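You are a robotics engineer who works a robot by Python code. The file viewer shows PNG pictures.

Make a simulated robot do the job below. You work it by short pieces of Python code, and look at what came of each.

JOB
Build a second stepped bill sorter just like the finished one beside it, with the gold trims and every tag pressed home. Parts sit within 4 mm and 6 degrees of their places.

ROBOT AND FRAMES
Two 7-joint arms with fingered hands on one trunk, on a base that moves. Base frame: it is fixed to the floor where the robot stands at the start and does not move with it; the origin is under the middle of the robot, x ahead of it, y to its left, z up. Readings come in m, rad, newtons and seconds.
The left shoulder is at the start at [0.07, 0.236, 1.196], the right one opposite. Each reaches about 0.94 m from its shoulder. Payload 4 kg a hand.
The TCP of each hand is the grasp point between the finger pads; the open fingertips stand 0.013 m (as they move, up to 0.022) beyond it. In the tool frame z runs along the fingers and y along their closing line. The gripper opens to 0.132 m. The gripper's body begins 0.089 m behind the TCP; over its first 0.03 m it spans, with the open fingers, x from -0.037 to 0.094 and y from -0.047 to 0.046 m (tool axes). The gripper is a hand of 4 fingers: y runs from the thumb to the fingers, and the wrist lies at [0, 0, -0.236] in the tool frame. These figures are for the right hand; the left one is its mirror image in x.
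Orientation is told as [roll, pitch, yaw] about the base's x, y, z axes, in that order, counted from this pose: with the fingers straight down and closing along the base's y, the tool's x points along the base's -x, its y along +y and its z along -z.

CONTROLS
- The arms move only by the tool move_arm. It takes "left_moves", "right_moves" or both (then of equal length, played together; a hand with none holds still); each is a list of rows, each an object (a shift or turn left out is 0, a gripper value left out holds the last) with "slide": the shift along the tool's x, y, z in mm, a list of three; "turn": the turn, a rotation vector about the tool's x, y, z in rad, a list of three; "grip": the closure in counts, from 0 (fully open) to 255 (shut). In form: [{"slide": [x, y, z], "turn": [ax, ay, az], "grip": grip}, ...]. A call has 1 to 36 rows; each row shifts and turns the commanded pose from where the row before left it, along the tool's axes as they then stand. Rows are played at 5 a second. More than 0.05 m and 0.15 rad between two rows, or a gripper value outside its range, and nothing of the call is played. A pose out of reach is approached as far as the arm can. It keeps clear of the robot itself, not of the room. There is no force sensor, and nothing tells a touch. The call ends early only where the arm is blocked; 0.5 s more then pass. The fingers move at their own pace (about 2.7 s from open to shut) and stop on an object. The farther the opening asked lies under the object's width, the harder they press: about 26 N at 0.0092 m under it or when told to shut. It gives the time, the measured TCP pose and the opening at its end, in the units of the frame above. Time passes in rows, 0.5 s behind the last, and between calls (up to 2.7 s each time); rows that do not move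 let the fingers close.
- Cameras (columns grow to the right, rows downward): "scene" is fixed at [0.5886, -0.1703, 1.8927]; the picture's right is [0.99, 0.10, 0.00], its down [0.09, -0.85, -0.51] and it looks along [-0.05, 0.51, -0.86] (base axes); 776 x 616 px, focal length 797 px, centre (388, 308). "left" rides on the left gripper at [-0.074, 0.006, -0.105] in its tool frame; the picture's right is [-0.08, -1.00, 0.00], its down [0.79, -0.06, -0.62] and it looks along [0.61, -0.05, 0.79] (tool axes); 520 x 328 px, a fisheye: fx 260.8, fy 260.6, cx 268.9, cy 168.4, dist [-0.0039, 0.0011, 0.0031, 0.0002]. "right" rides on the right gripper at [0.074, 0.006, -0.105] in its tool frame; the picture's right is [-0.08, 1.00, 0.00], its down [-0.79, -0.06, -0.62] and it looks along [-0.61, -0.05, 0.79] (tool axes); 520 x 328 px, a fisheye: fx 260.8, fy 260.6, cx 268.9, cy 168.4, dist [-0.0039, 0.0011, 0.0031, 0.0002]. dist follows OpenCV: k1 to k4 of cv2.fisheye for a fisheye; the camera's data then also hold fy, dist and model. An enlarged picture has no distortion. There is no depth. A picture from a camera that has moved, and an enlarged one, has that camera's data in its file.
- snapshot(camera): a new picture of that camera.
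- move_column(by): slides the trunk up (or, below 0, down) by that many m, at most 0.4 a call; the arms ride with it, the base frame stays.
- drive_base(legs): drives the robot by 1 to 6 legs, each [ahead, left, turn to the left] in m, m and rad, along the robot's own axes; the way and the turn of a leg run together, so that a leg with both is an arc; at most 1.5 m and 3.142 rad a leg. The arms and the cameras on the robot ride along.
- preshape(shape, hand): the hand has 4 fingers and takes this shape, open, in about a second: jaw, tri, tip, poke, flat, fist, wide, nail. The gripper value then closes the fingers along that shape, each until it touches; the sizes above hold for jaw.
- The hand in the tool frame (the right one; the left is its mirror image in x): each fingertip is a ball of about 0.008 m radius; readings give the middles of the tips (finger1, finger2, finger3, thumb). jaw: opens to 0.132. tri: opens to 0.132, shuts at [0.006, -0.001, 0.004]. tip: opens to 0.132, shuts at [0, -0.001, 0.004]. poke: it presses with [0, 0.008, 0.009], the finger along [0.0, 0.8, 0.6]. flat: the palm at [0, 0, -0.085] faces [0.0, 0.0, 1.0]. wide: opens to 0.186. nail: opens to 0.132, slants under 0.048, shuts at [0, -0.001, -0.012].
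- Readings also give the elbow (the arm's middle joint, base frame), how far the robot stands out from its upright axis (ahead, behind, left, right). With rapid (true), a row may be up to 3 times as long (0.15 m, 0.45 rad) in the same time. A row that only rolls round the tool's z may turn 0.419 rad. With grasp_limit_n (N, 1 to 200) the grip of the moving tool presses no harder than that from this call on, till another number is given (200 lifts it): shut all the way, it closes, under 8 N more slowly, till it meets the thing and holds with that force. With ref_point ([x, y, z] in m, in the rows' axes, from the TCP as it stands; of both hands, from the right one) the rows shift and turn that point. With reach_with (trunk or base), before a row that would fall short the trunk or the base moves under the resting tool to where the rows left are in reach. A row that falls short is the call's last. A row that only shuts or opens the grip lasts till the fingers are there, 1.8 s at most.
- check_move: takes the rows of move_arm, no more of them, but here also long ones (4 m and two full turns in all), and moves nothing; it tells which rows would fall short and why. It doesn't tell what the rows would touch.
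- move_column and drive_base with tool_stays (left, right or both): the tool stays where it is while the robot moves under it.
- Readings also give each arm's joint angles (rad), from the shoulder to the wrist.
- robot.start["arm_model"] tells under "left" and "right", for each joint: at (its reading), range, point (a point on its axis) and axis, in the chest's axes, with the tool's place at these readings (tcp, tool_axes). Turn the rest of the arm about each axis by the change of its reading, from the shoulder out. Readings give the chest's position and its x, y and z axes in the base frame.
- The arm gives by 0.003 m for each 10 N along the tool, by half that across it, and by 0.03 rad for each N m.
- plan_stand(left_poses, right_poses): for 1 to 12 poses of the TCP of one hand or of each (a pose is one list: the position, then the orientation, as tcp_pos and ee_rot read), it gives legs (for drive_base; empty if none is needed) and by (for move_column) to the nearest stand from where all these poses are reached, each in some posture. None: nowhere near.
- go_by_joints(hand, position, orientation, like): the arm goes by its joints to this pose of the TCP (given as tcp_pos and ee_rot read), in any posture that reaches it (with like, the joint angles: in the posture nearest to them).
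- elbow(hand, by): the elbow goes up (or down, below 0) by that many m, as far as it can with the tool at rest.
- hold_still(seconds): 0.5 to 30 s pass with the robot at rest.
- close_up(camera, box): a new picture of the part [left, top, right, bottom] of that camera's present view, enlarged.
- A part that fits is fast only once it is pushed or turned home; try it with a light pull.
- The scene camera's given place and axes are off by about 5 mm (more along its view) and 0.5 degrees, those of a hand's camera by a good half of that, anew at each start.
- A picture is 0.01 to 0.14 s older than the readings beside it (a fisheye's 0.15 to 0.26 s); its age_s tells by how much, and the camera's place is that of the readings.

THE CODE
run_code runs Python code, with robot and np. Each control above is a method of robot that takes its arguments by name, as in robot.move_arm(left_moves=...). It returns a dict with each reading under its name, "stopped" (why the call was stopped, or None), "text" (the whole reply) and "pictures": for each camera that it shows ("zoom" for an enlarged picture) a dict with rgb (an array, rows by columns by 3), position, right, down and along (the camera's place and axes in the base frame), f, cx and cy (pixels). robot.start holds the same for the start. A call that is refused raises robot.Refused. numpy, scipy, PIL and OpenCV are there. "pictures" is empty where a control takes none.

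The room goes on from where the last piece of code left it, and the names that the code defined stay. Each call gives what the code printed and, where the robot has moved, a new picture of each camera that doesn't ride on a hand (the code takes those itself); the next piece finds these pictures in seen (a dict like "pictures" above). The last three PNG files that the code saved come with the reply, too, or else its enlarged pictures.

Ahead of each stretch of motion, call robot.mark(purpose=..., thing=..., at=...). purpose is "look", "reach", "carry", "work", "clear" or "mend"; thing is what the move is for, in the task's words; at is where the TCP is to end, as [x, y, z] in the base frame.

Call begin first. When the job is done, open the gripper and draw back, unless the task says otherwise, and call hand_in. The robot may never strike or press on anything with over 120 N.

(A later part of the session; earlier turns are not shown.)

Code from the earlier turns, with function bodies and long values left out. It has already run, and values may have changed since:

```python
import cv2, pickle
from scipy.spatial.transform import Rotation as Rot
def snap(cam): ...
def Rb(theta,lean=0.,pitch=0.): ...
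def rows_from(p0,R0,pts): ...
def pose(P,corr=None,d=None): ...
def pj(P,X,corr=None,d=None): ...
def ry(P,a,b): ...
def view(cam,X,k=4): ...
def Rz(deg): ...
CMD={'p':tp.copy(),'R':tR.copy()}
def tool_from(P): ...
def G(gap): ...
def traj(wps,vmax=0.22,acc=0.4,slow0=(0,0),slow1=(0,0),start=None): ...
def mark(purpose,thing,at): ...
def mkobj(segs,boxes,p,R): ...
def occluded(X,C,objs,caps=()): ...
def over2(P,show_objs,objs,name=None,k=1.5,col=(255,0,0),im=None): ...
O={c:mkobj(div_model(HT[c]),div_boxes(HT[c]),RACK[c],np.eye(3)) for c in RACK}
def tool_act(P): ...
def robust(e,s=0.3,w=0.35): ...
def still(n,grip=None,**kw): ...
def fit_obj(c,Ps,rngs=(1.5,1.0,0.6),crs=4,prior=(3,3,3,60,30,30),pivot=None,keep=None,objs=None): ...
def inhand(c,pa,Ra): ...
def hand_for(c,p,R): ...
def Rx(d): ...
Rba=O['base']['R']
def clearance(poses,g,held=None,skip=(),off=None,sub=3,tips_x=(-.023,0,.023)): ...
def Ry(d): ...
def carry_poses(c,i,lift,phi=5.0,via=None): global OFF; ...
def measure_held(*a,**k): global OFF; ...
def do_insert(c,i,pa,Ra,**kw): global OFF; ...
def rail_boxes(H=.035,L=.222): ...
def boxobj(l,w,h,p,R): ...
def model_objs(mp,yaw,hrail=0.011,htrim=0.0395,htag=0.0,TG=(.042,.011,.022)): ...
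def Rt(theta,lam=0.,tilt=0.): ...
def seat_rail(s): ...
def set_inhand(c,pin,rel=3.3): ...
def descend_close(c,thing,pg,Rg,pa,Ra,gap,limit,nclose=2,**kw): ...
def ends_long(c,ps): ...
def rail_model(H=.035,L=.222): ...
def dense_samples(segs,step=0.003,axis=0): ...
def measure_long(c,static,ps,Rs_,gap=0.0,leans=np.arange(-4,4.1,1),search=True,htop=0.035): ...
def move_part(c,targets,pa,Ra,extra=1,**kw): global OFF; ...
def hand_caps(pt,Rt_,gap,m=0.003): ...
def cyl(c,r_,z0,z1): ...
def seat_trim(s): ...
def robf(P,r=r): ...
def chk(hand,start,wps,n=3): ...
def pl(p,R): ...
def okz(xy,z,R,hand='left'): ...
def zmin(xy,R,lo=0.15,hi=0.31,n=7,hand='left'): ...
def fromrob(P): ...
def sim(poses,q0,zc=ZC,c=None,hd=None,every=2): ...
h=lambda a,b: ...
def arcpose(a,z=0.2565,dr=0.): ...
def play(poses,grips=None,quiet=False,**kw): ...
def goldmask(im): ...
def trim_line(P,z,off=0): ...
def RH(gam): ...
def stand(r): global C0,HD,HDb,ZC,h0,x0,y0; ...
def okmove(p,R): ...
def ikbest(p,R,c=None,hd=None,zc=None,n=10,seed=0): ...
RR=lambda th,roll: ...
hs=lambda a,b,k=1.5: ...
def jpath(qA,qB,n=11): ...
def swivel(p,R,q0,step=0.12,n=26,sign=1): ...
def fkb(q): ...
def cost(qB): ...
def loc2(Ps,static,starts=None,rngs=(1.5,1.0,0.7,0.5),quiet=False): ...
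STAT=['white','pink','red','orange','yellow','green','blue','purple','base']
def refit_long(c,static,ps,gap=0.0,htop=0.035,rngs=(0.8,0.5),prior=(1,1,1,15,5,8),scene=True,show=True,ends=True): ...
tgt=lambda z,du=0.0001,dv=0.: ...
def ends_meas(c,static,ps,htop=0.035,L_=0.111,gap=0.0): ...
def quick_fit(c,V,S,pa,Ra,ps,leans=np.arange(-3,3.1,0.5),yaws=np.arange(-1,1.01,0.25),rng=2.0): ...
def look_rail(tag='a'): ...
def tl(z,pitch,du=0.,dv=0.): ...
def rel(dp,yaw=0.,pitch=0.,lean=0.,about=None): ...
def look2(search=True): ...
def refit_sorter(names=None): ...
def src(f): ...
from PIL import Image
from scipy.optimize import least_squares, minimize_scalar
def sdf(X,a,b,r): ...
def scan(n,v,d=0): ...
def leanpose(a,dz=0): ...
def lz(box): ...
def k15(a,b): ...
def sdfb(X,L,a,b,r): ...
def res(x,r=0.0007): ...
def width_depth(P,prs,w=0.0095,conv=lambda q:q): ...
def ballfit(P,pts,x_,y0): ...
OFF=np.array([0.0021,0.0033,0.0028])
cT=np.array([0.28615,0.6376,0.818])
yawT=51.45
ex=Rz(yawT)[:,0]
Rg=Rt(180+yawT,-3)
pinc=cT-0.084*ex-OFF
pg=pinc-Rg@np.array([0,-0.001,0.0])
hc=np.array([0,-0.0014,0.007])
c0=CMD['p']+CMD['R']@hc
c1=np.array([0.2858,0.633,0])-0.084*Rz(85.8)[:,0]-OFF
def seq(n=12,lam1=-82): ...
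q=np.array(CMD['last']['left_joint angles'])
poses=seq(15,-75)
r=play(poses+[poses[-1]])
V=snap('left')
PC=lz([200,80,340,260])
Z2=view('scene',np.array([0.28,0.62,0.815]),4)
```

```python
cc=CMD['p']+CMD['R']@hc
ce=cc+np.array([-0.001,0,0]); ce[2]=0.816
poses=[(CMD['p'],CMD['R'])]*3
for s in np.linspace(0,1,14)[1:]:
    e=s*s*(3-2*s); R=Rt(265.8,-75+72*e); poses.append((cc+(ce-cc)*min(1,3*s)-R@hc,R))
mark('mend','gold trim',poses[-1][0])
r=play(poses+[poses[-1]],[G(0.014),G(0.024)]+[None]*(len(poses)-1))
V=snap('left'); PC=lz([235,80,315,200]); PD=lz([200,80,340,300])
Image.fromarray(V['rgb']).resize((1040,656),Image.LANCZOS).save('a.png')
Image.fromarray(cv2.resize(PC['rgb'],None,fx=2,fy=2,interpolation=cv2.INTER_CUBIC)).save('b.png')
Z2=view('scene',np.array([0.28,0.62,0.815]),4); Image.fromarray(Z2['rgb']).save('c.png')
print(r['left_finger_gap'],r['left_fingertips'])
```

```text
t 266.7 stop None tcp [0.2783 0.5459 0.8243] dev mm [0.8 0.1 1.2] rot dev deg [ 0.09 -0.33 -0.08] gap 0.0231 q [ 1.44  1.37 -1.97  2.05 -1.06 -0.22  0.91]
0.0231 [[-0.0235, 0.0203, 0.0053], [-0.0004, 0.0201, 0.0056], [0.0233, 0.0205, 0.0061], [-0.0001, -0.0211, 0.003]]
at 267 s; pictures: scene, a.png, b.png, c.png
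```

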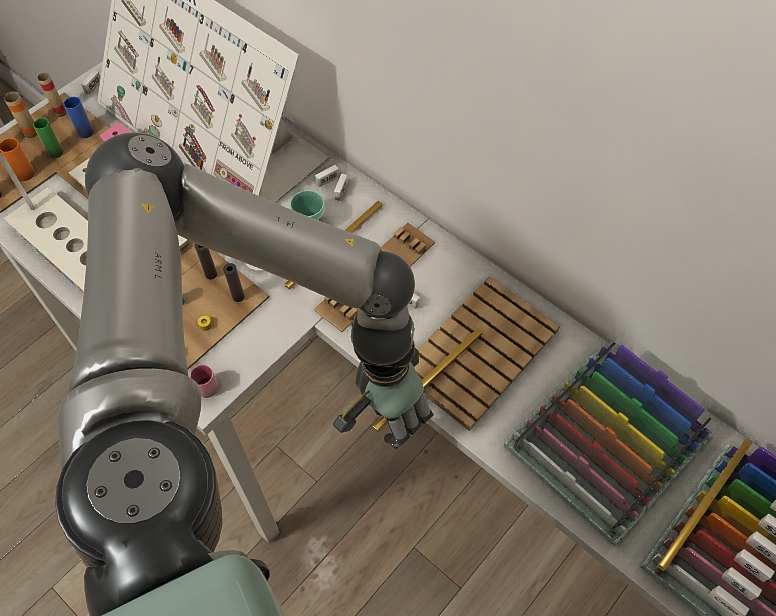

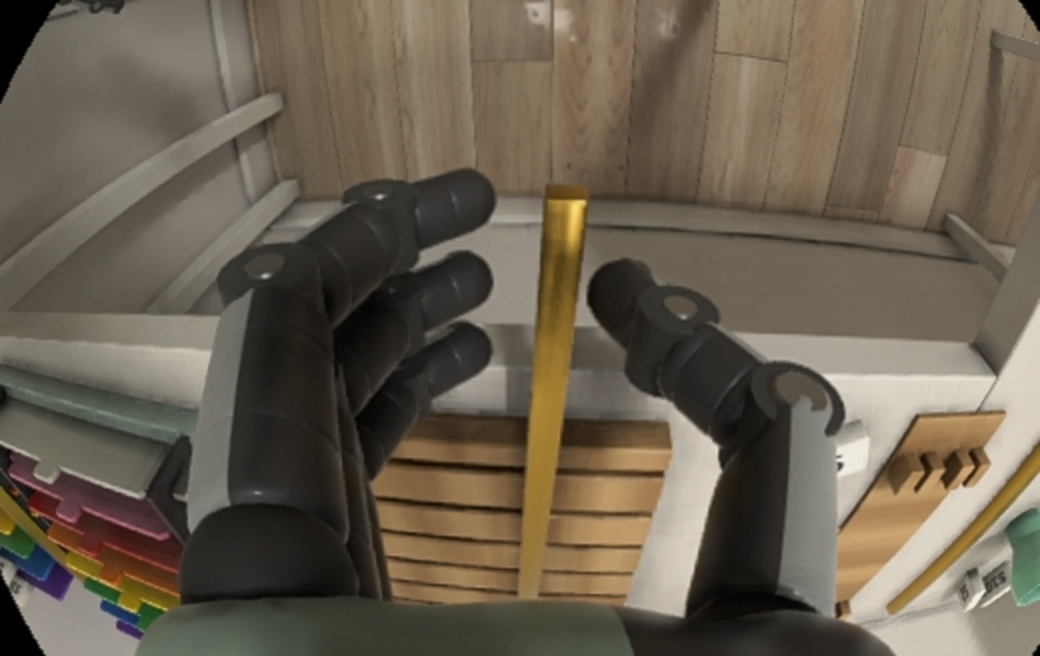

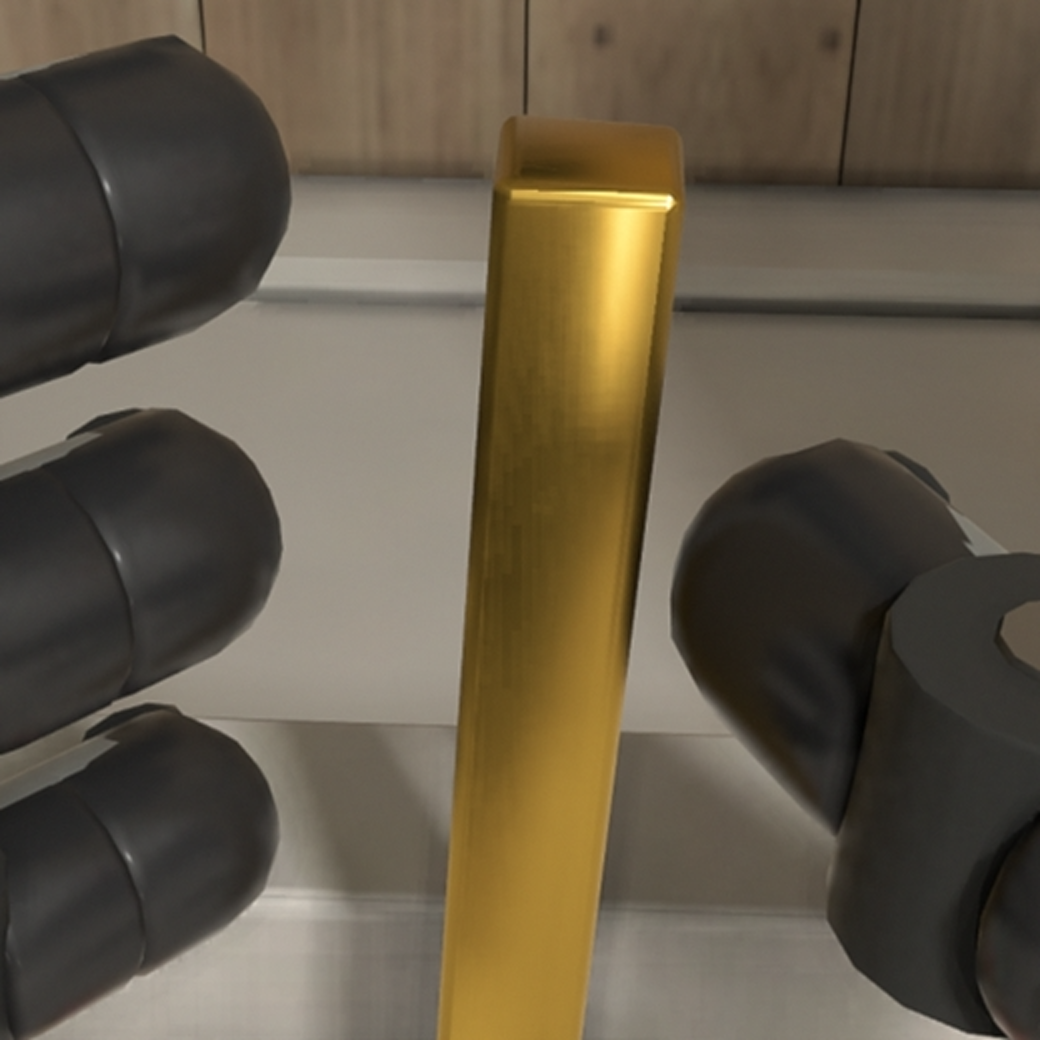

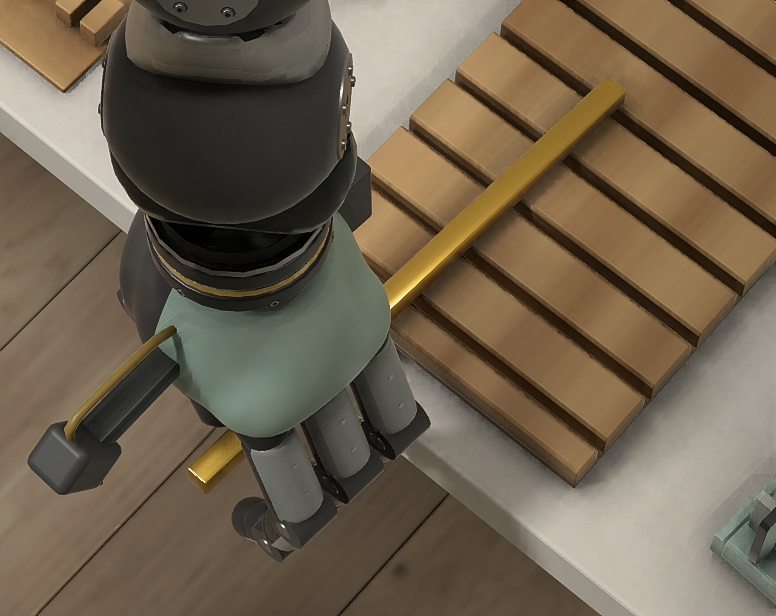

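```python
width_depth(PC,[((503,230),(682,230)),((447,1020),(584,1020))],w=0.0094,conv=lambda q:h(*q))
pg=CMD['p']+CMD['R']@np.array([0,-0.0037,0]); pg[2]=0.8225
Rg=Rz(0.0)@CMD['R']
mark('reach','gold trim',pg)
r=play([(pg,Rg)]*4,[None,None,255,255],grasp_limit_n=12)
r=still(1)
V=snap('left'); PC=lz([235,80,315,200])
Image.fromarray(V['rgb']).resize((1040,656),Image.LANCZOS).save('a.png')
Image.fromarray(cv2.resize(PC['rgb'],None,fx=2,fy=2,interpolation=cv2.INTER_CUBIC)).save('b.png')
print(r['left_finger_gap'],r['left_fingertips'])
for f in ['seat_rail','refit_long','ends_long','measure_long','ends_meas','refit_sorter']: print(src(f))
```

```text
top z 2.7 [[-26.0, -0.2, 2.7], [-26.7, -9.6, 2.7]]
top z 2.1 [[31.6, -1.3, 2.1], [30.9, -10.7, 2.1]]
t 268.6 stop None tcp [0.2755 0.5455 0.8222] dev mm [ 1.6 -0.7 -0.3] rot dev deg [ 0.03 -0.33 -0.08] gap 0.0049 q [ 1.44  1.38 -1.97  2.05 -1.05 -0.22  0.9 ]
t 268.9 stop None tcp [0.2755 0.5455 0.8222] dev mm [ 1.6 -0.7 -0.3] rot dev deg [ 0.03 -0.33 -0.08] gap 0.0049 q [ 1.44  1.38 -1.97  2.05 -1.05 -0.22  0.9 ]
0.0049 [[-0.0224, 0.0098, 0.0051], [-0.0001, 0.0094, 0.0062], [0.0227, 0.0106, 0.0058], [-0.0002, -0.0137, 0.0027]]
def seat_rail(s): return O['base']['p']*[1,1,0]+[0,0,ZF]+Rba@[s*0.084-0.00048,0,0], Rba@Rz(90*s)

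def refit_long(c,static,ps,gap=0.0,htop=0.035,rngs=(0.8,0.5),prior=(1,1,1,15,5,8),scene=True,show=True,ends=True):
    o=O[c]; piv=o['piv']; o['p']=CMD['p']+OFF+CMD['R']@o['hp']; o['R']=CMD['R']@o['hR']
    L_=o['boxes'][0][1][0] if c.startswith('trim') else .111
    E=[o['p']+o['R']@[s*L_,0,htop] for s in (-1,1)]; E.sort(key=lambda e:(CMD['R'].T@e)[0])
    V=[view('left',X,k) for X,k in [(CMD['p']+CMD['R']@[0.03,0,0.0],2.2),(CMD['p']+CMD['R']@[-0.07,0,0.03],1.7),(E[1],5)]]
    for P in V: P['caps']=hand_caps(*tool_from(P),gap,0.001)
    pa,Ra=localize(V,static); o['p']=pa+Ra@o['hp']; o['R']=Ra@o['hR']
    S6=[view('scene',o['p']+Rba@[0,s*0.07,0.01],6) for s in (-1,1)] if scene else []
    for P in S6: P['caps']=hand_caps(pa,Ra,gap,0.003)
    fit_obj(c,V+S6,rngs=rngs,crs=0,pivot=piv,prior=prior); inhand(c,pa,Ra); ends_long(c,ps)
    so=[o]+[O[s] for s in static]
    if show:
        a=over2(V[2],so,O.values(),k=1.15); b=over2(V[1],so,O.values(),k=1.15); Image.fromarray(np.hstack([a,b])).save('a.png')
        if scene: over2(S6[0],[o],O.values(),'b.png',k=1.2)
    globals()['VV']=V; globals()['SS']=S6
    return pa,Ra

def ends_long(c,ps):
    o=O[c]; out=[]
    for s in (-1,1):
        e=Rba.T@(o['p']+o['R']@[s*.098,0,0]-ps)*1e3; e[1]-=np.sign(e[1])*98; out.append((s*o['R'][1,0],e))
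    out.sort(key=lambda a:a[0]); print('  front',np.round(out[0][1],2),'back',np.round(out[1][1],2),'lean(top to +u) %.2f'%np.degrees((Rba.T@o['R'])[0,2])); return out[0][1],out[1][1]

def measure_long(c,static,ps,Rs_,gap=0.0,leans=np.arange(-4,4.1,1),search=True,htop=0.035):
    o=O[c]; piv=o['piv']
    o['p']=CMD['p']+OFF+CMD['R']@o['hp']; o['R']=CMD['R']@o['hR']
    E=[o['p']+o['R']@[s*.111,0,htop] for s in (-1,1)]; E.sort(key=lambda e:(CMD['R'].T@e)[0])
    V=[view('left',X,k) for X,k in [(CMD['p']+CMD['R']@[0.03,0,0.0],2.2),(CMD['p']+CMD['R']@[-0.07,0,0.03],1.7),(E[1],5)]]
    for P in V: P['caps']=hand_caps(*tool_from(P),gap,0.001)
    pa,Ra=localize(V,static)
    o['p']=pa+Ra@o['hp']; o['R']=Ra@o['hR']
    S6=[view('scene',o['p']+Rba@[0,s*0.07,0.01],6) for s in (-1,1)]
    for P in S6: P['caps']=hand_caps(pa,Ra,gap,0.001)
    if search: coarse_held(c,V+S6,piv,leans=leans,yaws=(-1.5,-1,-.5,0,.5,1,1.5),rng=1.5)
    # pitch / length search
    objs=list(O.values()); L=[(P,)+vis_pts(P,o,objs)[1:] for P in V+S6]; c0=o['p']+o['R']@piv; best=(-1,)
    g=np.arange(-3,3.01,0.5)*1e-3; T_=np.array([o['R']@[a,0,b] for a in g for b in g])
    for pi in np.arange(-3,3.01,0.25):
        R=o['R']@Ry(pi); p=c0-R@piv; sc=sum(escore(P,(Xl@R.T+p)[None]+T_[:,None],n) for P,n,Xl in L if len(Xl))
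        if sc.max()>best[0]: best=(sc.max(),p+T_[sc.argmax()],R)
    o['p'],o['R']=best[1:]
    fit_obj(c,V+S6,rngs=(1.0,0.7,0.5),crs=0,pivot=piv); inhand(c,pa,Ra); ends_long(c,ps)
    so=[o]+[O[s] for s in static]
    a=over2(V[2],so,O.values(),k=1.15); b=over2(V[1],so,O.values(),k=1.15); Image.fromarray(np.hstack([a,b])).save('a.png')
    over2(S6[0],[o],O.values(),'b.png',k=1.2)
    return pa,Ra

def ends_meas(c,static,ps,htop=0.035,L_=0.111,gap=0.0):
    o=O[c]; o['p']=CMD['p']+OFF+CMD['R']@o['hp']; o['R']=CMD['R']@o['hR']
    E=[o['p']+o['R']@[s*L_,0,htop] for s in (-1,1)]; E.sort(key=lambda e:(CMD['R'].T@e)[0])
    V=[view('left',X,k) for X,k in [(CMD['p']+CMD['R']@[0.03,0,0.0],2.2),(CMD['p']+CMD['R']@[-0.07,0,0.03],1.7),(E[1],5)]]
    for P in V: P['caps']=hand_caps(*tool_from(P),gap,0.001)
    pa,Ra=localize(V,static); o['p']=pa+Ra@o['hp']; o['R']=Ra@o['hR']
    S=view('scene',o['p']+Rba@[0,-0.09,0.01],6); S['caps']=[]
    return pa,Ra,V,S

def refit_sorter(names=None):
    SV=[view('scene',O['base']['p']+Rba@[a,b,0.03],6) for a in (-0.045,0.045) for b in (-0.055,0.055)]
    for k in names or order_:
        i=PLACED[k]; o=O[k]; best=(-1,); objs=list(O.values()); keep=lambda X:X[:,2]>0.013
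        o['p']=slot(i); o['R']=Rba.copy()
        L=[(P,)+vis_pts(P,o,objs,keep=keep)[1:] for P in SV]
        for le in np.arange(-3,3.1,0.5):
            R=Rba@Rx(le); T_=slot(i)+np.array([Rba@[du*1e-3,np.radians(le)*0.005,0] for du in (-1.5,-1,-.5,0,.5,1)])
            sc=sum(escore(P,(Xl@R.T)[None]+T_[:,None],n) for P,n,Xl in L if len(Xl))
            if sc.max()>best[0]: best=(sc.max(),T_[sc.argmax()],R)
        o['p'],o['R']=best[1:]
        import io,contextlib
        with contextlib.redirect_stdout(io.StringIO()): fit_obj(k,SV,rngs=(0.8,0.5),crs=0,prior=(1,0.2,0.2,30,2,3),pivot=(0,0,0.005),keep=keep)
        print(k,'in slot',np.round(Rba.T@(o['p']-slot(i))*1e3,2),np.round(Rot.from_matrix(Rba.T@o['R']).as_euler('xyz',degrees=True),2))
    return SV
at 269 s; pictures: scene, a.png, b.png
```

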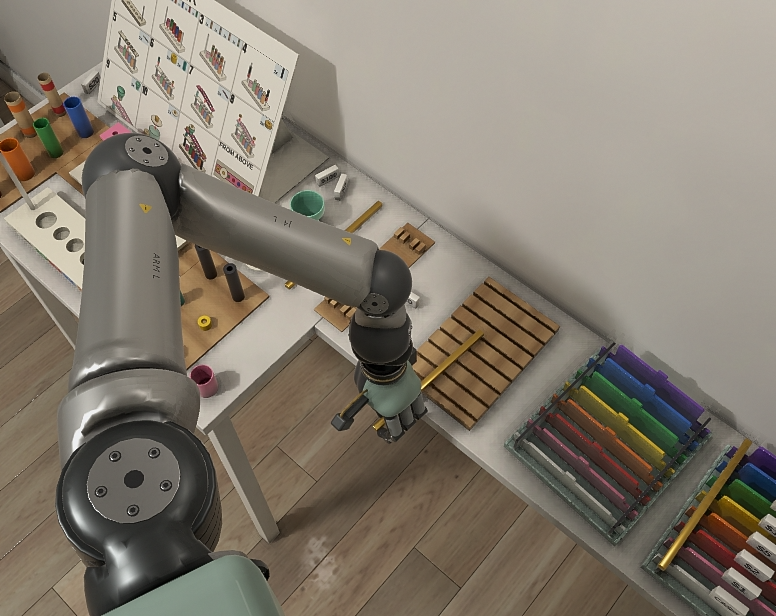

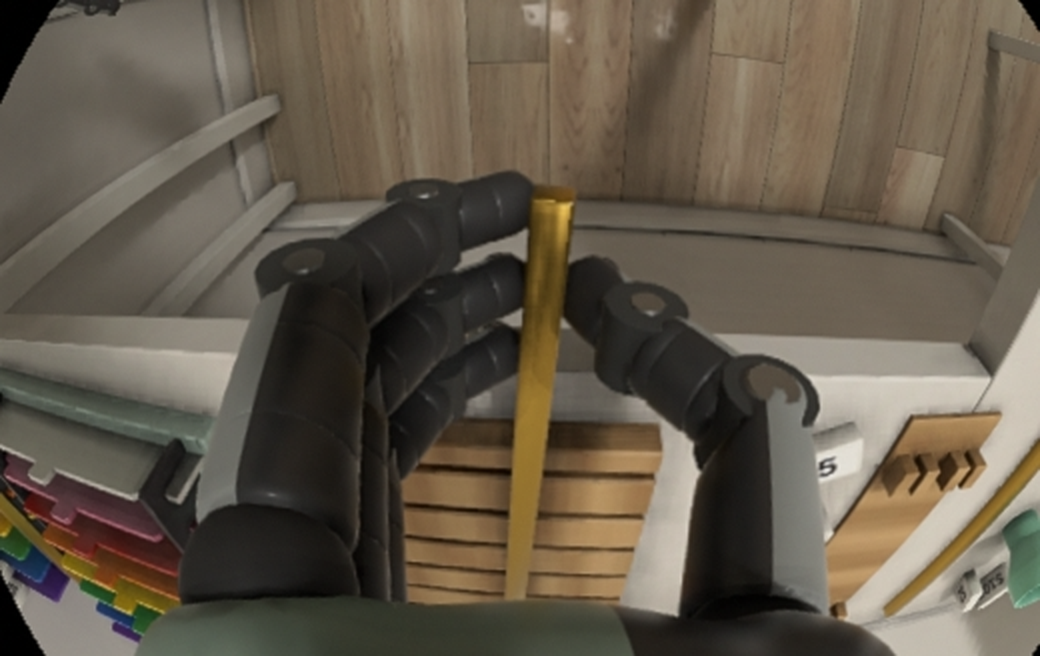

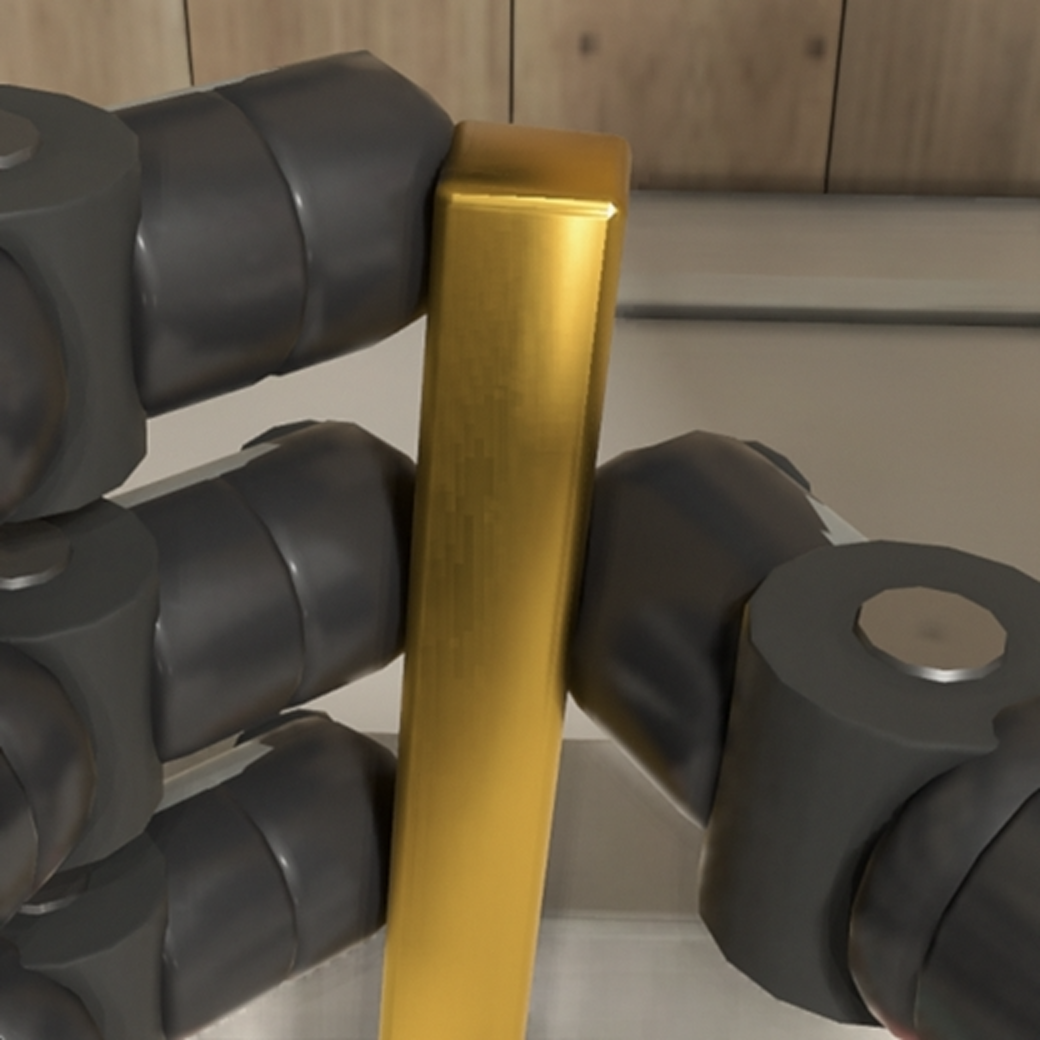

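```python
def fit_inhand_trim(P,sil,corner=None,w=0.0097,hh=0.0097,x0=(-26,-1,6,0,0,0)):
    pa,Ra=tool_act(P); rr=[ry(P,*h(*q_)) for q_ in sil]
    def ps(x):
        R=Rb(180).T@Rb(180)  # identity
        Rl=np.diag([1,-1,-1.])@Rz(x[3])@Ry(x[4])@Rx(x[5]); return x[:3]*1e-3+Rl@[0.11335,0,0],Rl
    def res(x):
        p,R=ps(x); p=pa+Ra@p; R=Ra@R; out=[]
        for C,dd in rr:
            t0=((p-C)@R[:,2])/(dd@R[:,2]); ts=t0+np.linspace(-0.015,0.015,601)
            out.append(sdfb((C+ts[:,None]*dd-p)@R,0.2267,w,hh,0.0008).min()*1e3)
        for sg,q_ in corner:
            C,dd=ry(P,*h(*q_)); c_,d_=R.T@(C-p),R.T@dd; e2=np.array([-0.11335+.0004,sg*(w/2-.0006),hh/2-.0003]); out+=list(((e2-c_)-((e2-c_)@d_)*d_)*1e3)
        return np.r_[out,(x[4]-x0[4])*0.3]
    s_=least_squares(res,np.array(x0,float),jac='3-point'); print(np.round(s_.x,2),np.round(s_.fun,2)); p,R=ps(s_.x); return p-R@[0,0,hh/2],R
hp,hR=fit_inhand_trim(PC,[(432,240),(407,620),(381,1030),(626,240),(562,740),(526,1030),(480,122),(600,133)],[(-1,(450,197)),(1,(611,210))])
tb=boxobj(0.2267,0.0097,0.0097,O['trimB']['p'],Rz(85.8)); tb['piv']=np.array([-0.087,0,0.005]); tb['hp'],tb['hR']=hp,hR; O['trimB']=tb
print(hp,np.round(Rot.from_matrix(CMD['R']@hR).as_euler('xyz',degrees=True),2))
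ps,Rs_=seat_trim(1); print(ps,O['railR']['p'],Rot.from_matrix(O['railR']['R']).as_euler('xyz',degrees=True),O['railR']['boxes'])
OFF=np.array([0.0015,0.0031,0.003])
ph,Rh=hand_for('trimB',ps+[0,0,0.013],Rs_); ph=ph-OFF; print(ph,np.round(Rot.from_matrix(Rh@CMD['R'].T).as_rotvec(degrees=True),2))
p0=CMD['p']
wps=[(p0+[0.01,0,0.07],None,0.04),(np.array([0.42,0.60,0.935]),Rh,0.06),(np.array([ph[0],ph[1],0.935]),Rh,0.03),(ph,Rh)]
poses,_=traj(wps,vmax=0.18,acc=0.3,slow0=(0.008,0.03),slow1=(0.025,0.05))
print(len(poses),clearance(poses,0.006,held='trimB'))
q=np.array(CMD['last']['left_joint angles']); sim(poses,q,every=4)
```

```text
[-29.65  -1.4    3.33   0.26   0.16   0.56] [ 0.01  0.03 -0.01  0.14  0.02  0.    0.12 -0.   -0.02 -0.11 -0.01 -0.09  0.24 -0.01  0.05]
[ 0.0837 -0.002   0.0085] [-2.44  0.18 86.05]
[0.6166 0.728  0.8425] [0.6165 0.728  0.8135] [ 0.0665  0.0035 85.896 ] [(array([-0.111 , -0.002 ,  0.0133]), array([0.111, 0.002, 0.035])), (array([-0.111, -0.002,  0.   ]), array([-0.1005,  0.002 ,  0.0133])), (array([-0.0955, -0.002 ,  0.    ]), array([-0.0725,  0.002 ,  0.0133])), (array([-0.0675, -0.002 ,  0.    ]), array([-0.0445,  0.002 ,  0.0133])), (array([-0.0395, -0.002 ,  0.    ]), array([-0.0165,  0.002 ,  0.0133])), (array([-0.0115, -0.002 ,  0.    ]), array([0.0115, 0.002 , 0.0133])), (array([ 0.0165, -0.002 ,  0.    ]), array([0.0395, 0.002 , 0.0133])), (array([ 0.0445, -0.002 ,  0.    ]), array([0.0675, 0.002 , 0.0133])), (array([ 0.0725, -0.002 ,  0.    ]), array([0.0955, 0.002 , 0.0133])), (array([ 0.1005, -0.002 ,  0.    ]), array([0.111 , 0.002 , 0.0133]))]
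[0.6105 0.6413 0.8608] [ 0.35  2.43 -0.27]
19 {'pink': np.float64(5.0), 'held-orange': np.float64(7.3), 'held-green': np.float64(7.4), 'held-purple': np.float64(7.1), 'held-red': np.float64(7.2), 'held-blue': np.float64(7.2), 'held-yellow': np.float64(7.4), 'railR': np.float64(4.9), 'held-railR': np.float64(7.5)}
0 [0.275 0.546 0.827] err 0.000 marg 0.33 [ 1.1   1.38 -1.58  2.03 -1.14 -0.24  0.88] elbow [0.03 0.41 1.25]
4 [0.308 0.556 0.899] err 0.000 marg 0.18 [ 1.6   1.33 -1.88  2.13 -1.28 -0.12  1.08] elbow [0.05 0.43 1.29]
8 [0.435 0.602 0.933] err 0.000 marg 0.27 [ 1.85  0.86 -2.11  1.96 -1.19  0.05  1.36] elbow [0.18 0.52 1.35]
12 [0.571 0.633 0.935] err 0.000 marg 0.34 [ 1.82  0.45 -2.1   1.63 -1.13  0.2   1.46] elbow [0.32 0.55 1.36]
16 [0.61  0.641 0.876] err 0.000 marg 0.35 [ 1.65  0.33 -2.05  1.41 -1.12  0.15  1.4 ] elbow [0.36 0.55 1.3 ]
18 [0.61  0.641 0.861] err 0.000 marg 0.35 [ 1.61  0.32 -2.04  1.38 -1.12  0.12  1.38] elbow [0.36 0.56 1.29]
at 269 s; pictures: none, as the robot has not moved
```

```python
ph2=ph+[0,0,0.004]
wps=[(p0+[0.01,0,0.06],None,0.04),(np.array([0.42,0.60,0.922]),Rh,0.06),(np.array([ph[0],ph[1],0.922]),Rh,0.025),(ph2,Rh)]
poses,_=traj(wps,vmax=0.16,acc=0.25,slow0=(0.008,0.03),slow1=(0.02,0.05))
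print(len(poses),clearance(poses,0.006,held='trimB'))
mark('carry','gold trim',ph2)
r=play(poses+[poses[-1]])
V=snap('left'); PC=lz([235,80,315,200])
Image.fromarray(V['rgb']).resize((1040,656),Image.LANCZOS).save('a.png')
Image.fromarray(cv2.resize(PC['rgb'],None,fx=2,fy=2,interpolation=cv2.INTER_CUBIC)).save('b.png')
Z2=view('scene',ps,4); Image.fromarray(Z2['rgb']).save('c.png')
print(r['left_finger_gap'],r['left_fingertips'])
```

```text
19 {'held-orange': np.float64(7.3), 'held-green': np.float64(7.4), 'held-purple': np.float64(7.1), 'held-blue': np.float64(7.2), 'held-yellow': np.float64(7.4)}
t 273.6 stop None tcp [0.6123 0.6394 0.8661] dev mm [ 1.8 -1.9  1.3] rot dev deg [ 0.16 -0.2   0.2 ] gap 0.0045 q [ 1.6   0.35 -1.98  1.42 -1.16  0.08  1.38]
0.0045 [[-0.0224, 0.0098, 0.0051], [0.0, 0.0085, 0.0049], [0.0229, 0.0091, 0.0065], [-0.0002, -0.0131, 0.0039]]
at 274 s; pictures: scene, a.png, b.png, c.png
```

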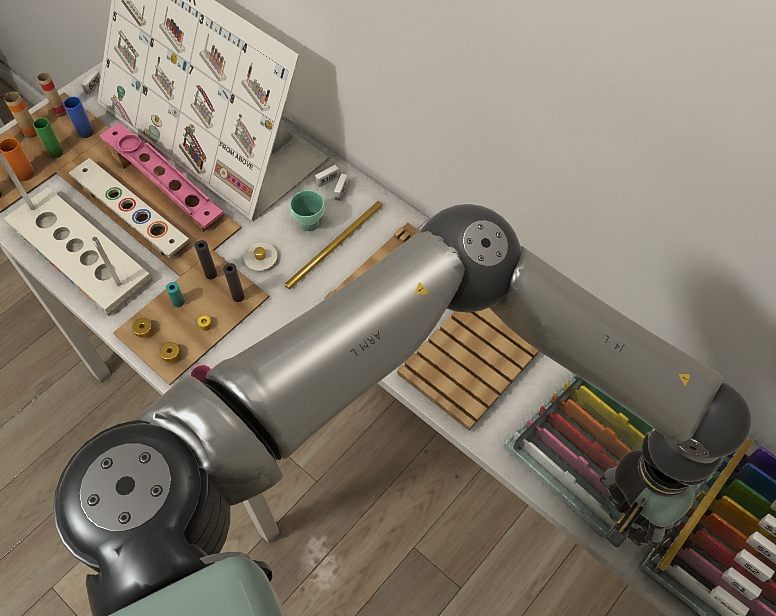

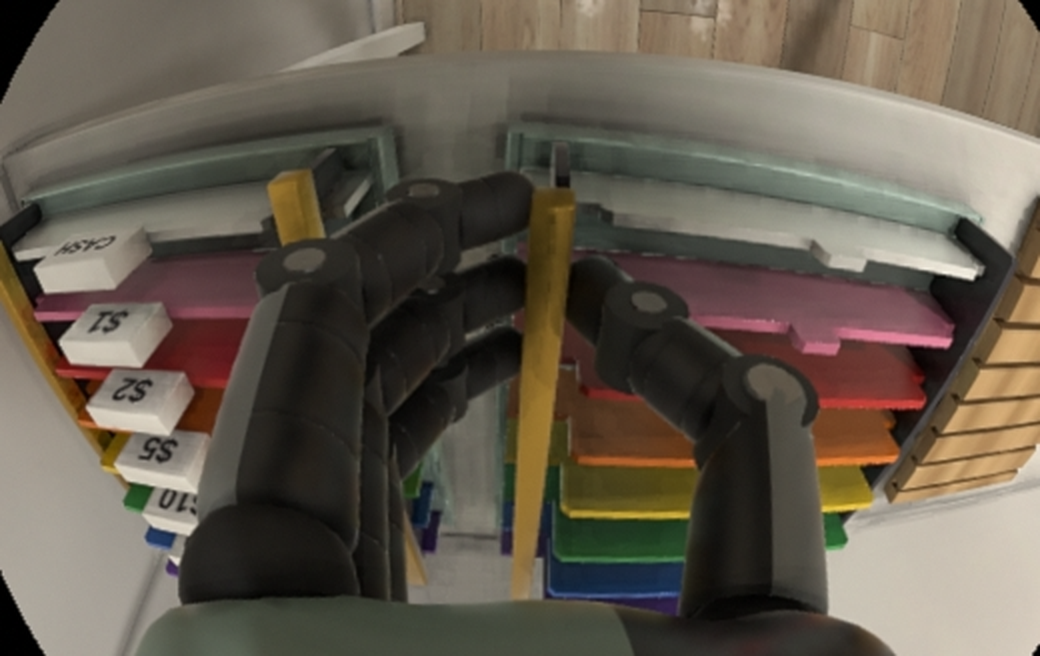

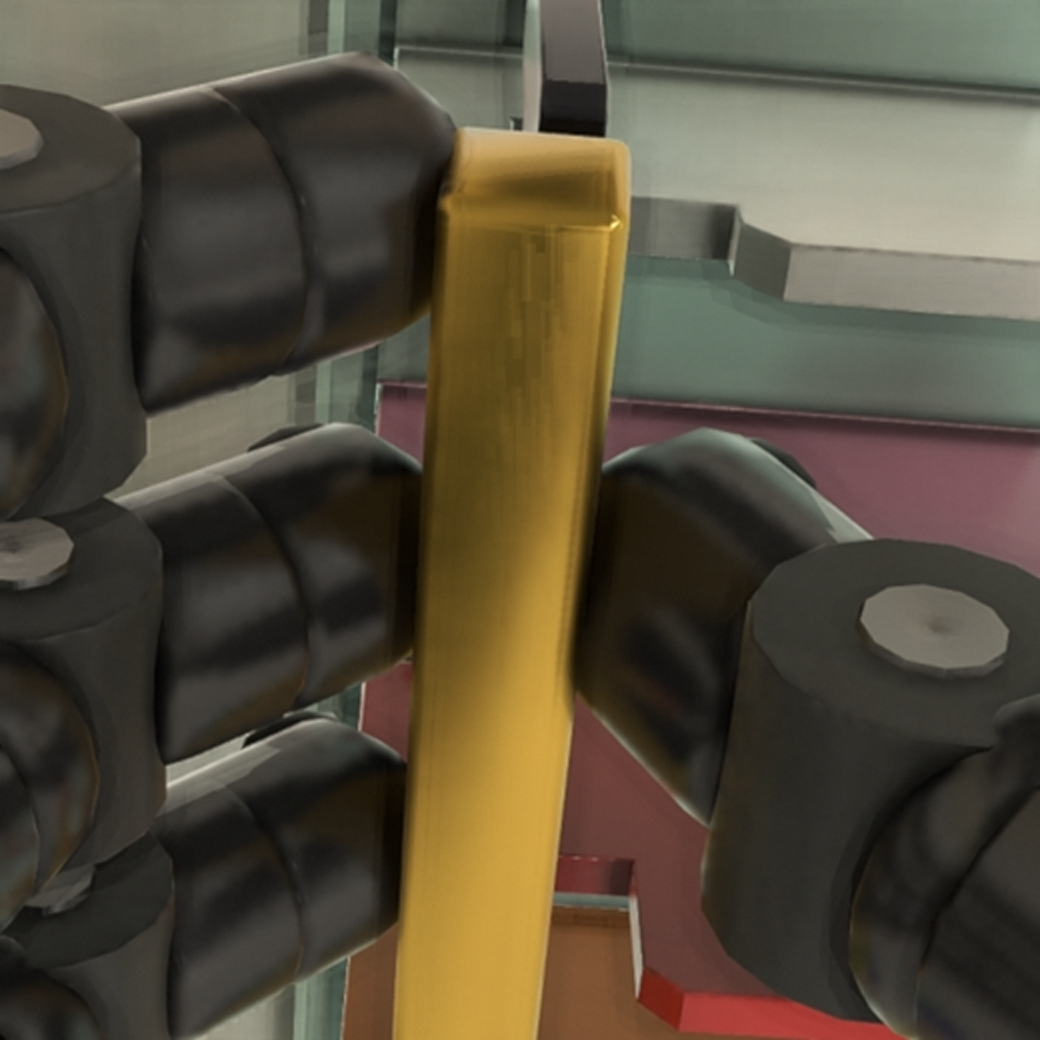

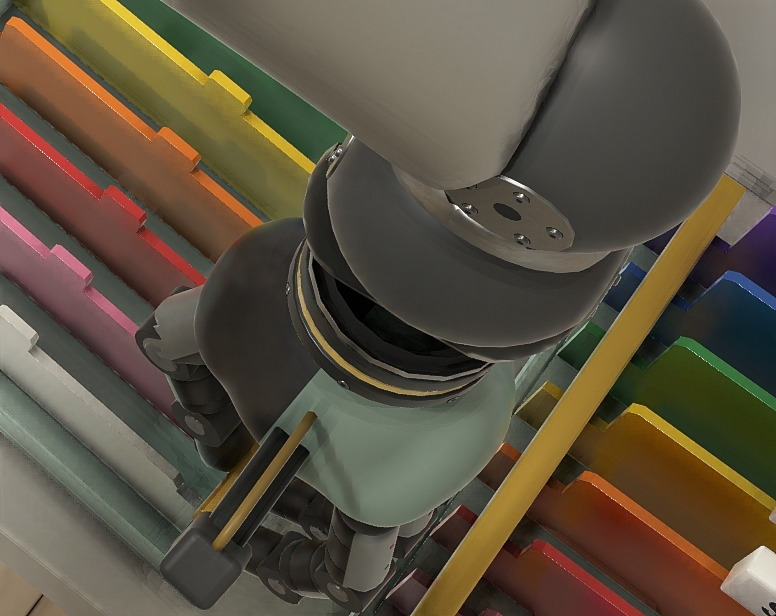

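```python
from scipy.ndimage import gaussian_filter, map_coordinates
TW,TH,TL,TR=0.0097,0.0097,0.2267,0.0008
def sil_pts(P,p,R,xs):
    """silhouette points of the rounded bar (centre p, axes R) at local x values"""
    C=R.T@(pose(P)[0]-p); out=[]
    ang=np.linspace(0,2*np.pi,361); cs=np.c_[np.cos(ang),np.sin(ang)]
    prof=np.sign(cs)*[TW/2-TR,TH/2-TR]+TR*cs; d=prof-C[1:]; d0=-C[1:]
    a=np.arctan2(d0[0]*d[:,1]-d0[1]*d[:,0],d@d0)
    for i in (a.argmin(),a.argmax()): out.append(np.c_[xs,np.tile(prof[i],(len(xs),1))])
    return out
def bar_edges(P,p,R,rng,xs,objs=()):
    if 'sm' not in P: P['sm']=gaussian_filter(np.sqrt(P['rgb'].astype(np.float32)/255+0.02)*255,(0.9,0.9,0))
    E=[]; C=pose(P)[0]; Hh,Ww=P['rgb'].shape[:2]
    for sd,Xl in enumerate(sil_pts(P,p,R,xs)):
        X=Xl@R.T+p; q=pj(P,X); t=pj(P,X+R[:,0]*1e-3)-q; t/=np.linalg.norm(t,axis=1)[:,None]; n=np.c_[-t[:,1],t[:,0]]
        qc=pj(P,np.outer(xs,R[:,0])+p); n*=np.sign(((q-qc)*n).sum(1))[:,None]
        ppm=P['f']/np.linalg.norm(X-C,axis=1)/1e3
        ok=(q[:,0]>12)&(q[:,0]<Ww-12)&(q[:,1]>8)&(q[:,1]<Hh-8)
        if ok.any(): ok[ok]=~occluded(X[ok],C,objs,P.get('caps',()))
        for i in np.where(ok)[0]:
            ks=np.arange(-rng*ppm[i]-1.5,rng*ppm[i]+1.5,0.5); pr=0
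            for j in (-3,0,3):
                xy=q[i]+ks[:,None]*n[i]+j*t[i]; pr=pr+np.stack([map_coordinates(P['sm'][...,c],[xy[:,1],xy[:,0]],order=1,mode='nearest') for c in range(3)],-1)/3
            go_=pr[:,0]*0.4+pr[:,1]*0.6-pr[:,2]; g=-(go_[2:]-go_[:-2]); k=g.argmax()
            if g[k]>4 and 0<k<len(g)-1:
                off=ks[k+1]+0.25*(g[k-1]-g[k+1])/(g[k-1]-2*g[k]+g[k+1]); E.append((sd,xs[i],q[i]+off*n[i],n[i],ppm[i]))
    return E
def bar_res(P,E,p,R):
    out=[]
    for sd in (0,1):
        e=[x for x in E if x[0]==sd]
        if e:
            Xl=sil_pts(P,p,R,np.array([x[1] for x in e]))[sd]; q=pj(P,Xl@R.T+p)
            out.append(((q-np.array([x[2] for x in e]))*np.array([x[3] for x in e])).sum(1)/np.array([x[4] for x in e]))
    return np.concatenate(out) if out else np.zeros(0)
def fit_bar(c,Ps,rngs=(3,1.5,0.8,0.5),prior=(0.01,3,3,30,40,40),objs=(),xs=None):
    o=O[c]; R0=o['R'].copy(); piv=np.array([o['piv'][0],0,0]); c0=o['p']+R0@[0,0,TH/2]+R0@piv; y=np.zeros(6)
    xs=np.arange(-0.110,0.111,0.002) if xs is None else xs
    def ps_(y):
        R=R0@Rot.from_rotvec(y[3:]*1e-3).as_matrix(); return c0+R0@y[:3]*1e-3-R@piv,R
    for rng in rngs:
        obs=[(P,bar_edges(P,*ps_(y),rng,xs,objs)) for P in Ps]
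        y=least_squares(lambda y:np.r_[np.concatenate([robust(bar_res(P,E,*ps_(y))) for P,E in obs]),y/np.array(prior)],y,max_nfev=15,jac='3-point').x
    p,R=ps_(y); o['p'],o['R']=p-R@[0,0,TH/2],R
    print('bar',np.round(y,2),[(len(E),round(float(np.median(np.abs(bar_res(P,E,p,R)))),2)) for P,E in obs if E])
    return obs
def show_bar(obs,name,k=1.0):
    ims=[]
    for P,E in obs:
        im=cv2.resize(P['rgb'],None,fx=k,fy=k,interpolation=cv2.INTER_CUBIC).copy()
        for e in E: cv2.circle(im,(int(e[2][0]*k*16),int(e[2][1]*k*16)),20,(255,0,0) if e[0] else (0,255,255),-1,cv2.LINE_AA,4)
        ims.append(im)
    while len(ims)%2: ims.append(np.zeros_like(ims[0]))
    Image.fromarray(np.vstack([np.hstack(ims[i:i+2]) for i in range(0,len(ims),2)])).save(name)
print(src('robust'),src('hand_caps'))
def trim_views():
    global V
    V=snap('left')
    return [lz([230,60,316,146]),lz([226,135,312,221]),lz([220,215,306,301])],[lz([290,50,500,260]),lz([200,150,370,320]),lz([230,50,400,170])]
TV,SV_=trim_views()
for P in TV+SV_: P['caps']=hand_caps(*tool_from(P),0.005,0.001)
o=O['trimB']; o['p']=CMD['p']+OFF+CMD['R']@o['hp']; o['R']=CMD['R']@o['hR']
pa,Ra=loc2(SV_+TV,STAT+['railR'])
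o['p']=pa+Ra@o['hp']; o['R']=Ra@o['hR']
for P in TV: P['caps']=[]
obs=fit_bar('trimB',TV); show_bar(obs,'b.png'); inhand('trimB',pa,Ra); ends_long('trimB',ps)
so=[O[k] for k in STAT+['railR','trimB']]
Image.fromarray(np.hstack([over2(TV[0],so,O.values(),k=1.2),over2(SV_[0],so,O.values(),k=1.2)])).save('a.png')
```

```text
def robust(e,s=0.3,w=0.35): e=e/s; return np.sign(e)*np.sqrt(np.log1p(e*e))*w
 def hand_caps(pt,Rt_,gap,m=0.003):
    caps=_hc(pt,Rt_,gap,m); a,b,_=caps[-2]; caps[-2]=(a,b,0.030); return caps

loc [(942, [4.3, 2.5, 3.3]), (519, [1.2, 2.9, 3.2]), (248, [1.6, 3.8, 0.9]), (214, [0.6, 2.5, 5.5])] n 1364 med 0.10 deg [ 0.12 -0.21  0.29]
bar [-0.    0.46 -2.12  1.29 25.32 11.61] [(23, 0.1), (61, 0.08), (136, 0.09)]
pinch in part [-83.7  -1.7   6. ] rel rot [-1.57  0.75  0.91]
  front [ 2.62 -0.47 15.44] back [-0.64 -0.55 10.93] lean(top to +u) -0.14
at 274 s; pictures: b.png, a.png
```

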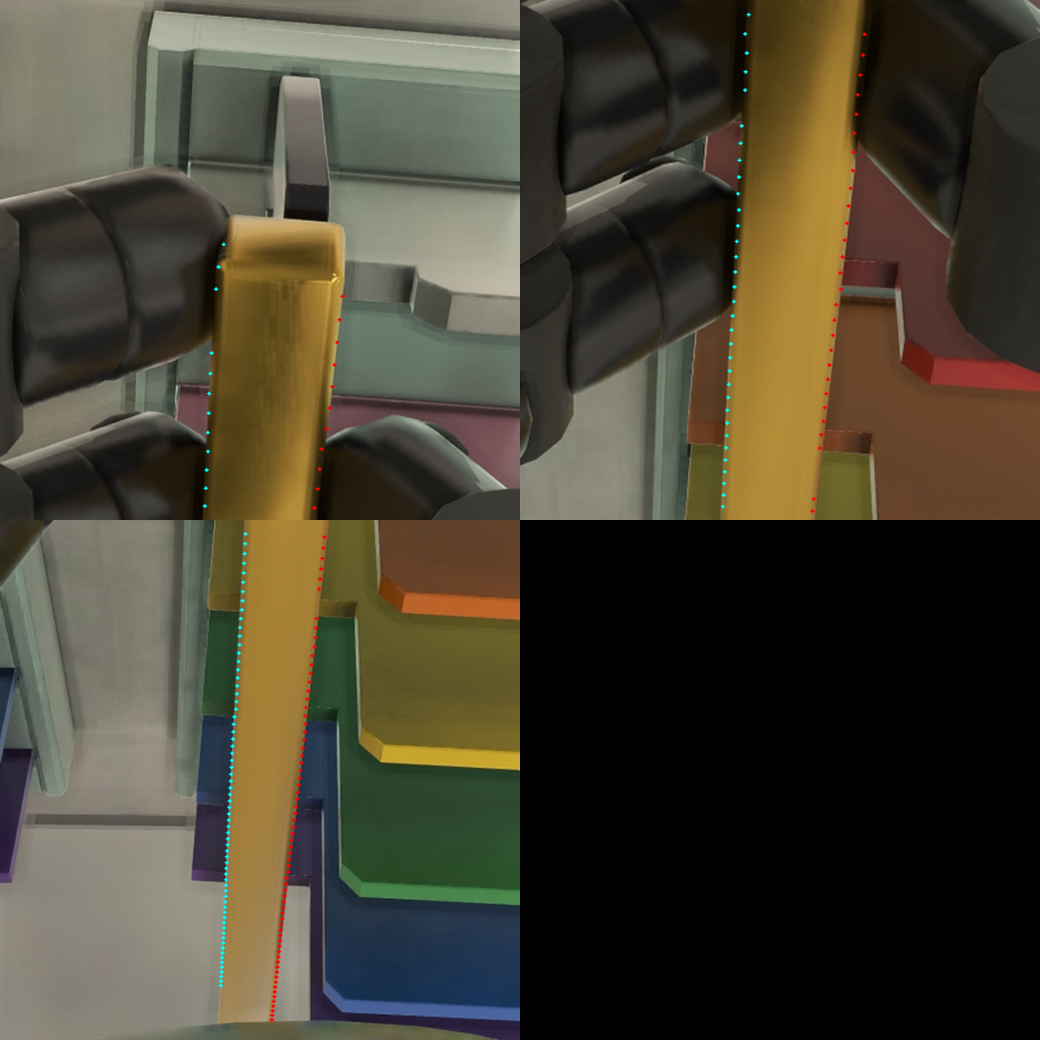

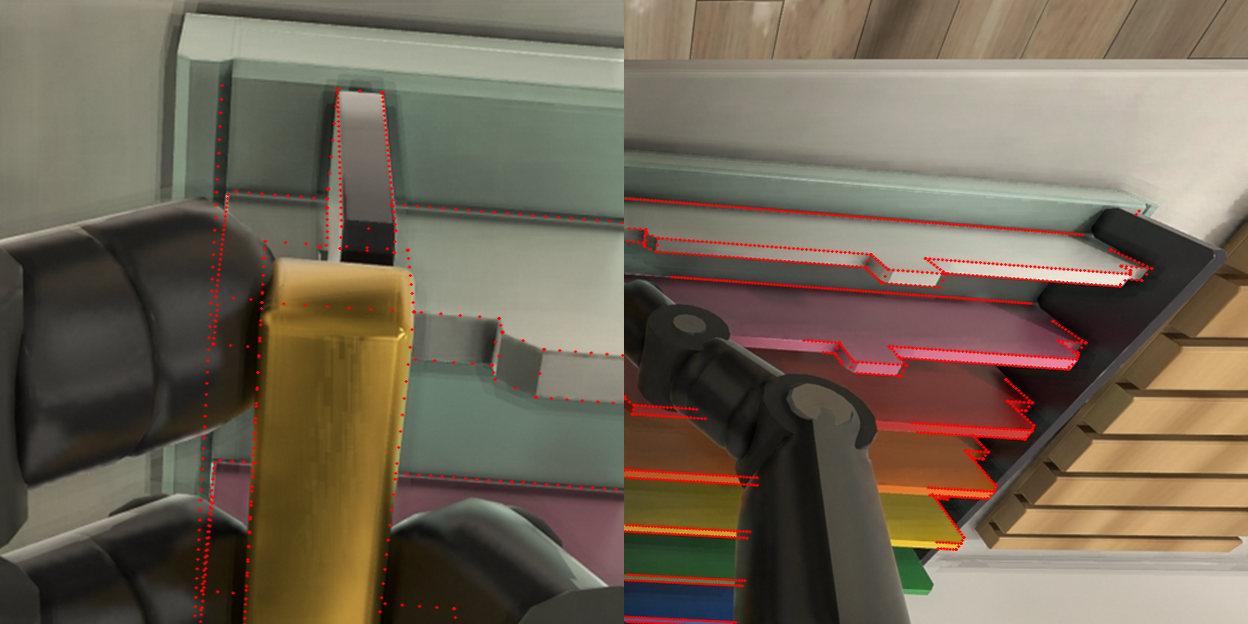

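```python
def bar_end(c,P,rng=4):
    """shift the bar along its axis so that its near end matches the outline"""
    o=O[c]; R=o['R']; C=pose(P)[0]; Cl=R.T@(C-o['p']); sg=np.sign(Cl[0]); out=[]
    zs=0.0003 if abs(Cl[0])>TL/2 else TH-0.0003
    for y in (-0.003,-0.0015,0,0.0015,0.003):
        ds=np.arange(-rng,rng,0.03)*1e-3; X=np.c_[sg*(TL/2-0.0001+ds),np.full(len(ds),y),np.full(len(ds),zs)]@R.T+o['p']; q=pj(P,X)
        pr=np.stack([map_coordinates(P['sm'][...,k],[q[:,1],q[:,0]],order=1,mode='nearest') for k in range(3)],-1)
        ch=(pr[:,0]-pr[:,2])/(pr.sum(1)/3+20); g=-(ch[6:]-ch[:-6]); out.append(ds[g.argmax()+3])
    d=np.median(out); o['p']=o['p']+R[:,0]*sg*d; print('end shift',np.round(np.array(out)*1e3,2))
def meas_trim(c,rail,ps,show=True,starts=([0,0,0],),rngs=(1.5,0.8,0.5)):
    global OFF,TV,SV_
    TV,SV_=trim_views(); o=O[c]
    for P in TV+SV_: P['caps']=hand_caps(*tool_from(P),0.005,0.001)
    o['p']=CMD['p']+OFF+CMD['R']@o['hp']; o['R']=CMD['R']@o['hR']
    pa,Ra=loc2(SV_+TV,STAT+[rail],starts=starts); OFF=pa-CMD['p']
    o['p']=pa+Ra@o['hp']; o['R']=Ra@o['hR']
    for P in TV: P['caps']=[]
    obs=fit_bar(c,TV,rngs=rngs); bar_end(c,TV[0]); inhand(c,pa,Ra); ends_long(c,ps)
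    if show:
        so=[O[k] for k in STAT+[rail,c]]
        Image.fromarray(np.hstack([over2(TV[0],so,O.values(),k=1.2),over2(TV[2],so,O.values(),k=1.2)])).save('a.png')
        Image.fromarray(V['rgb']).resize((1040,656),Image.LANCZOS).save('b.png')
    return pa,Ra
OFF=pa-CMD['p']
pa,Ra=meas_trim('trimB','railR',ps)
import copy
rl=copy.deepcopy(O['railR']); fit_obj('railR',TV+SV_,rngs=(0.8,0.5),crs=0,prior=(1,1,0.1,10,1,1),pivot=(-0.11,0,0.03)); print('rail front top',np.round(Rba.T@(O['railR']['p']+O['railR']['R']@[-0.098,0,0.029]-ps)*1e3,2)); O['railR']=rl
print(np.round(O['railR']['segs'][:14],4).tolist())
```

```text
loc [(960, [4.3, 2.5, 3.3])] n 1380 med 0.10 deg [ 0.12 -0.21  0.29]
bar [ 0.    0.02 -0.47  0.35 -1.43 -0.09] [(23, 0.13), (61, 0.07), (137, 0.08)]
end shift [-1.18 -1.21 -1.21 -0.28 -0.94]
pinch in part [-84.9  -1.8   6.4] rel rot [-1.48  0.77  0.9 ]
  front [ 2.58  0.71 14.93] back [-0.67  0.61 10.69] lean(top to +u) -0.11
fit railR [0.6164 0.7281 0.8135] rot deg xyz [-0.   0.  85.9] [(110, 0.05), (109, 0.04)]
rail front top [ -0.02 -97.94   0.  ]
[[[-0.1098, -0.002, 0.035], [-0.111, -0.002, 0.0338]], [[-0.1098, 0.002, 0.035], [-0.111, 0.002, 0.0338]], [[-0.1098, -0.002, 0.035], [-0.1098, 0.002, 0.035]], [[-0.111, -0.002, 0.0338], [-0.111, -0.002, 0.001]], [[-0.111, 0.002, 0.0338], [-0.111, 0.002, 0.001]], [[-0.111, -0.002, 0.0338], [-0.111, 0.002, 0.0338]], [[-0.111, -0.002, 0.001], [-0.1017, -0.002, 0.0]], [[-0.111, 0.002, 0.001], [-0.1017, 0.002, 0.0]], [[-0.111, -0.002, 0.001], [-0.111, 0.002, 0.001]], [[-0.1017, -0.002, 0.0], [-0.1005, -0.002, 0.0015]], [[-0.1017, 0.002, 0.0], [-0.1005, 0.002, 0.0015]], [[-0.1017, -0.002, 0.0], [-0.1017, 0.002, 0.0]], [[-0.1005, -0.002, 0.0015], [-0.1005, -0.002, 0.0133]], [[-0.1005, 0.002, 0.0015], [-0.1005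, 0.002, 0.0133]]]
at 274 s; pictures: a.png, b.png
```

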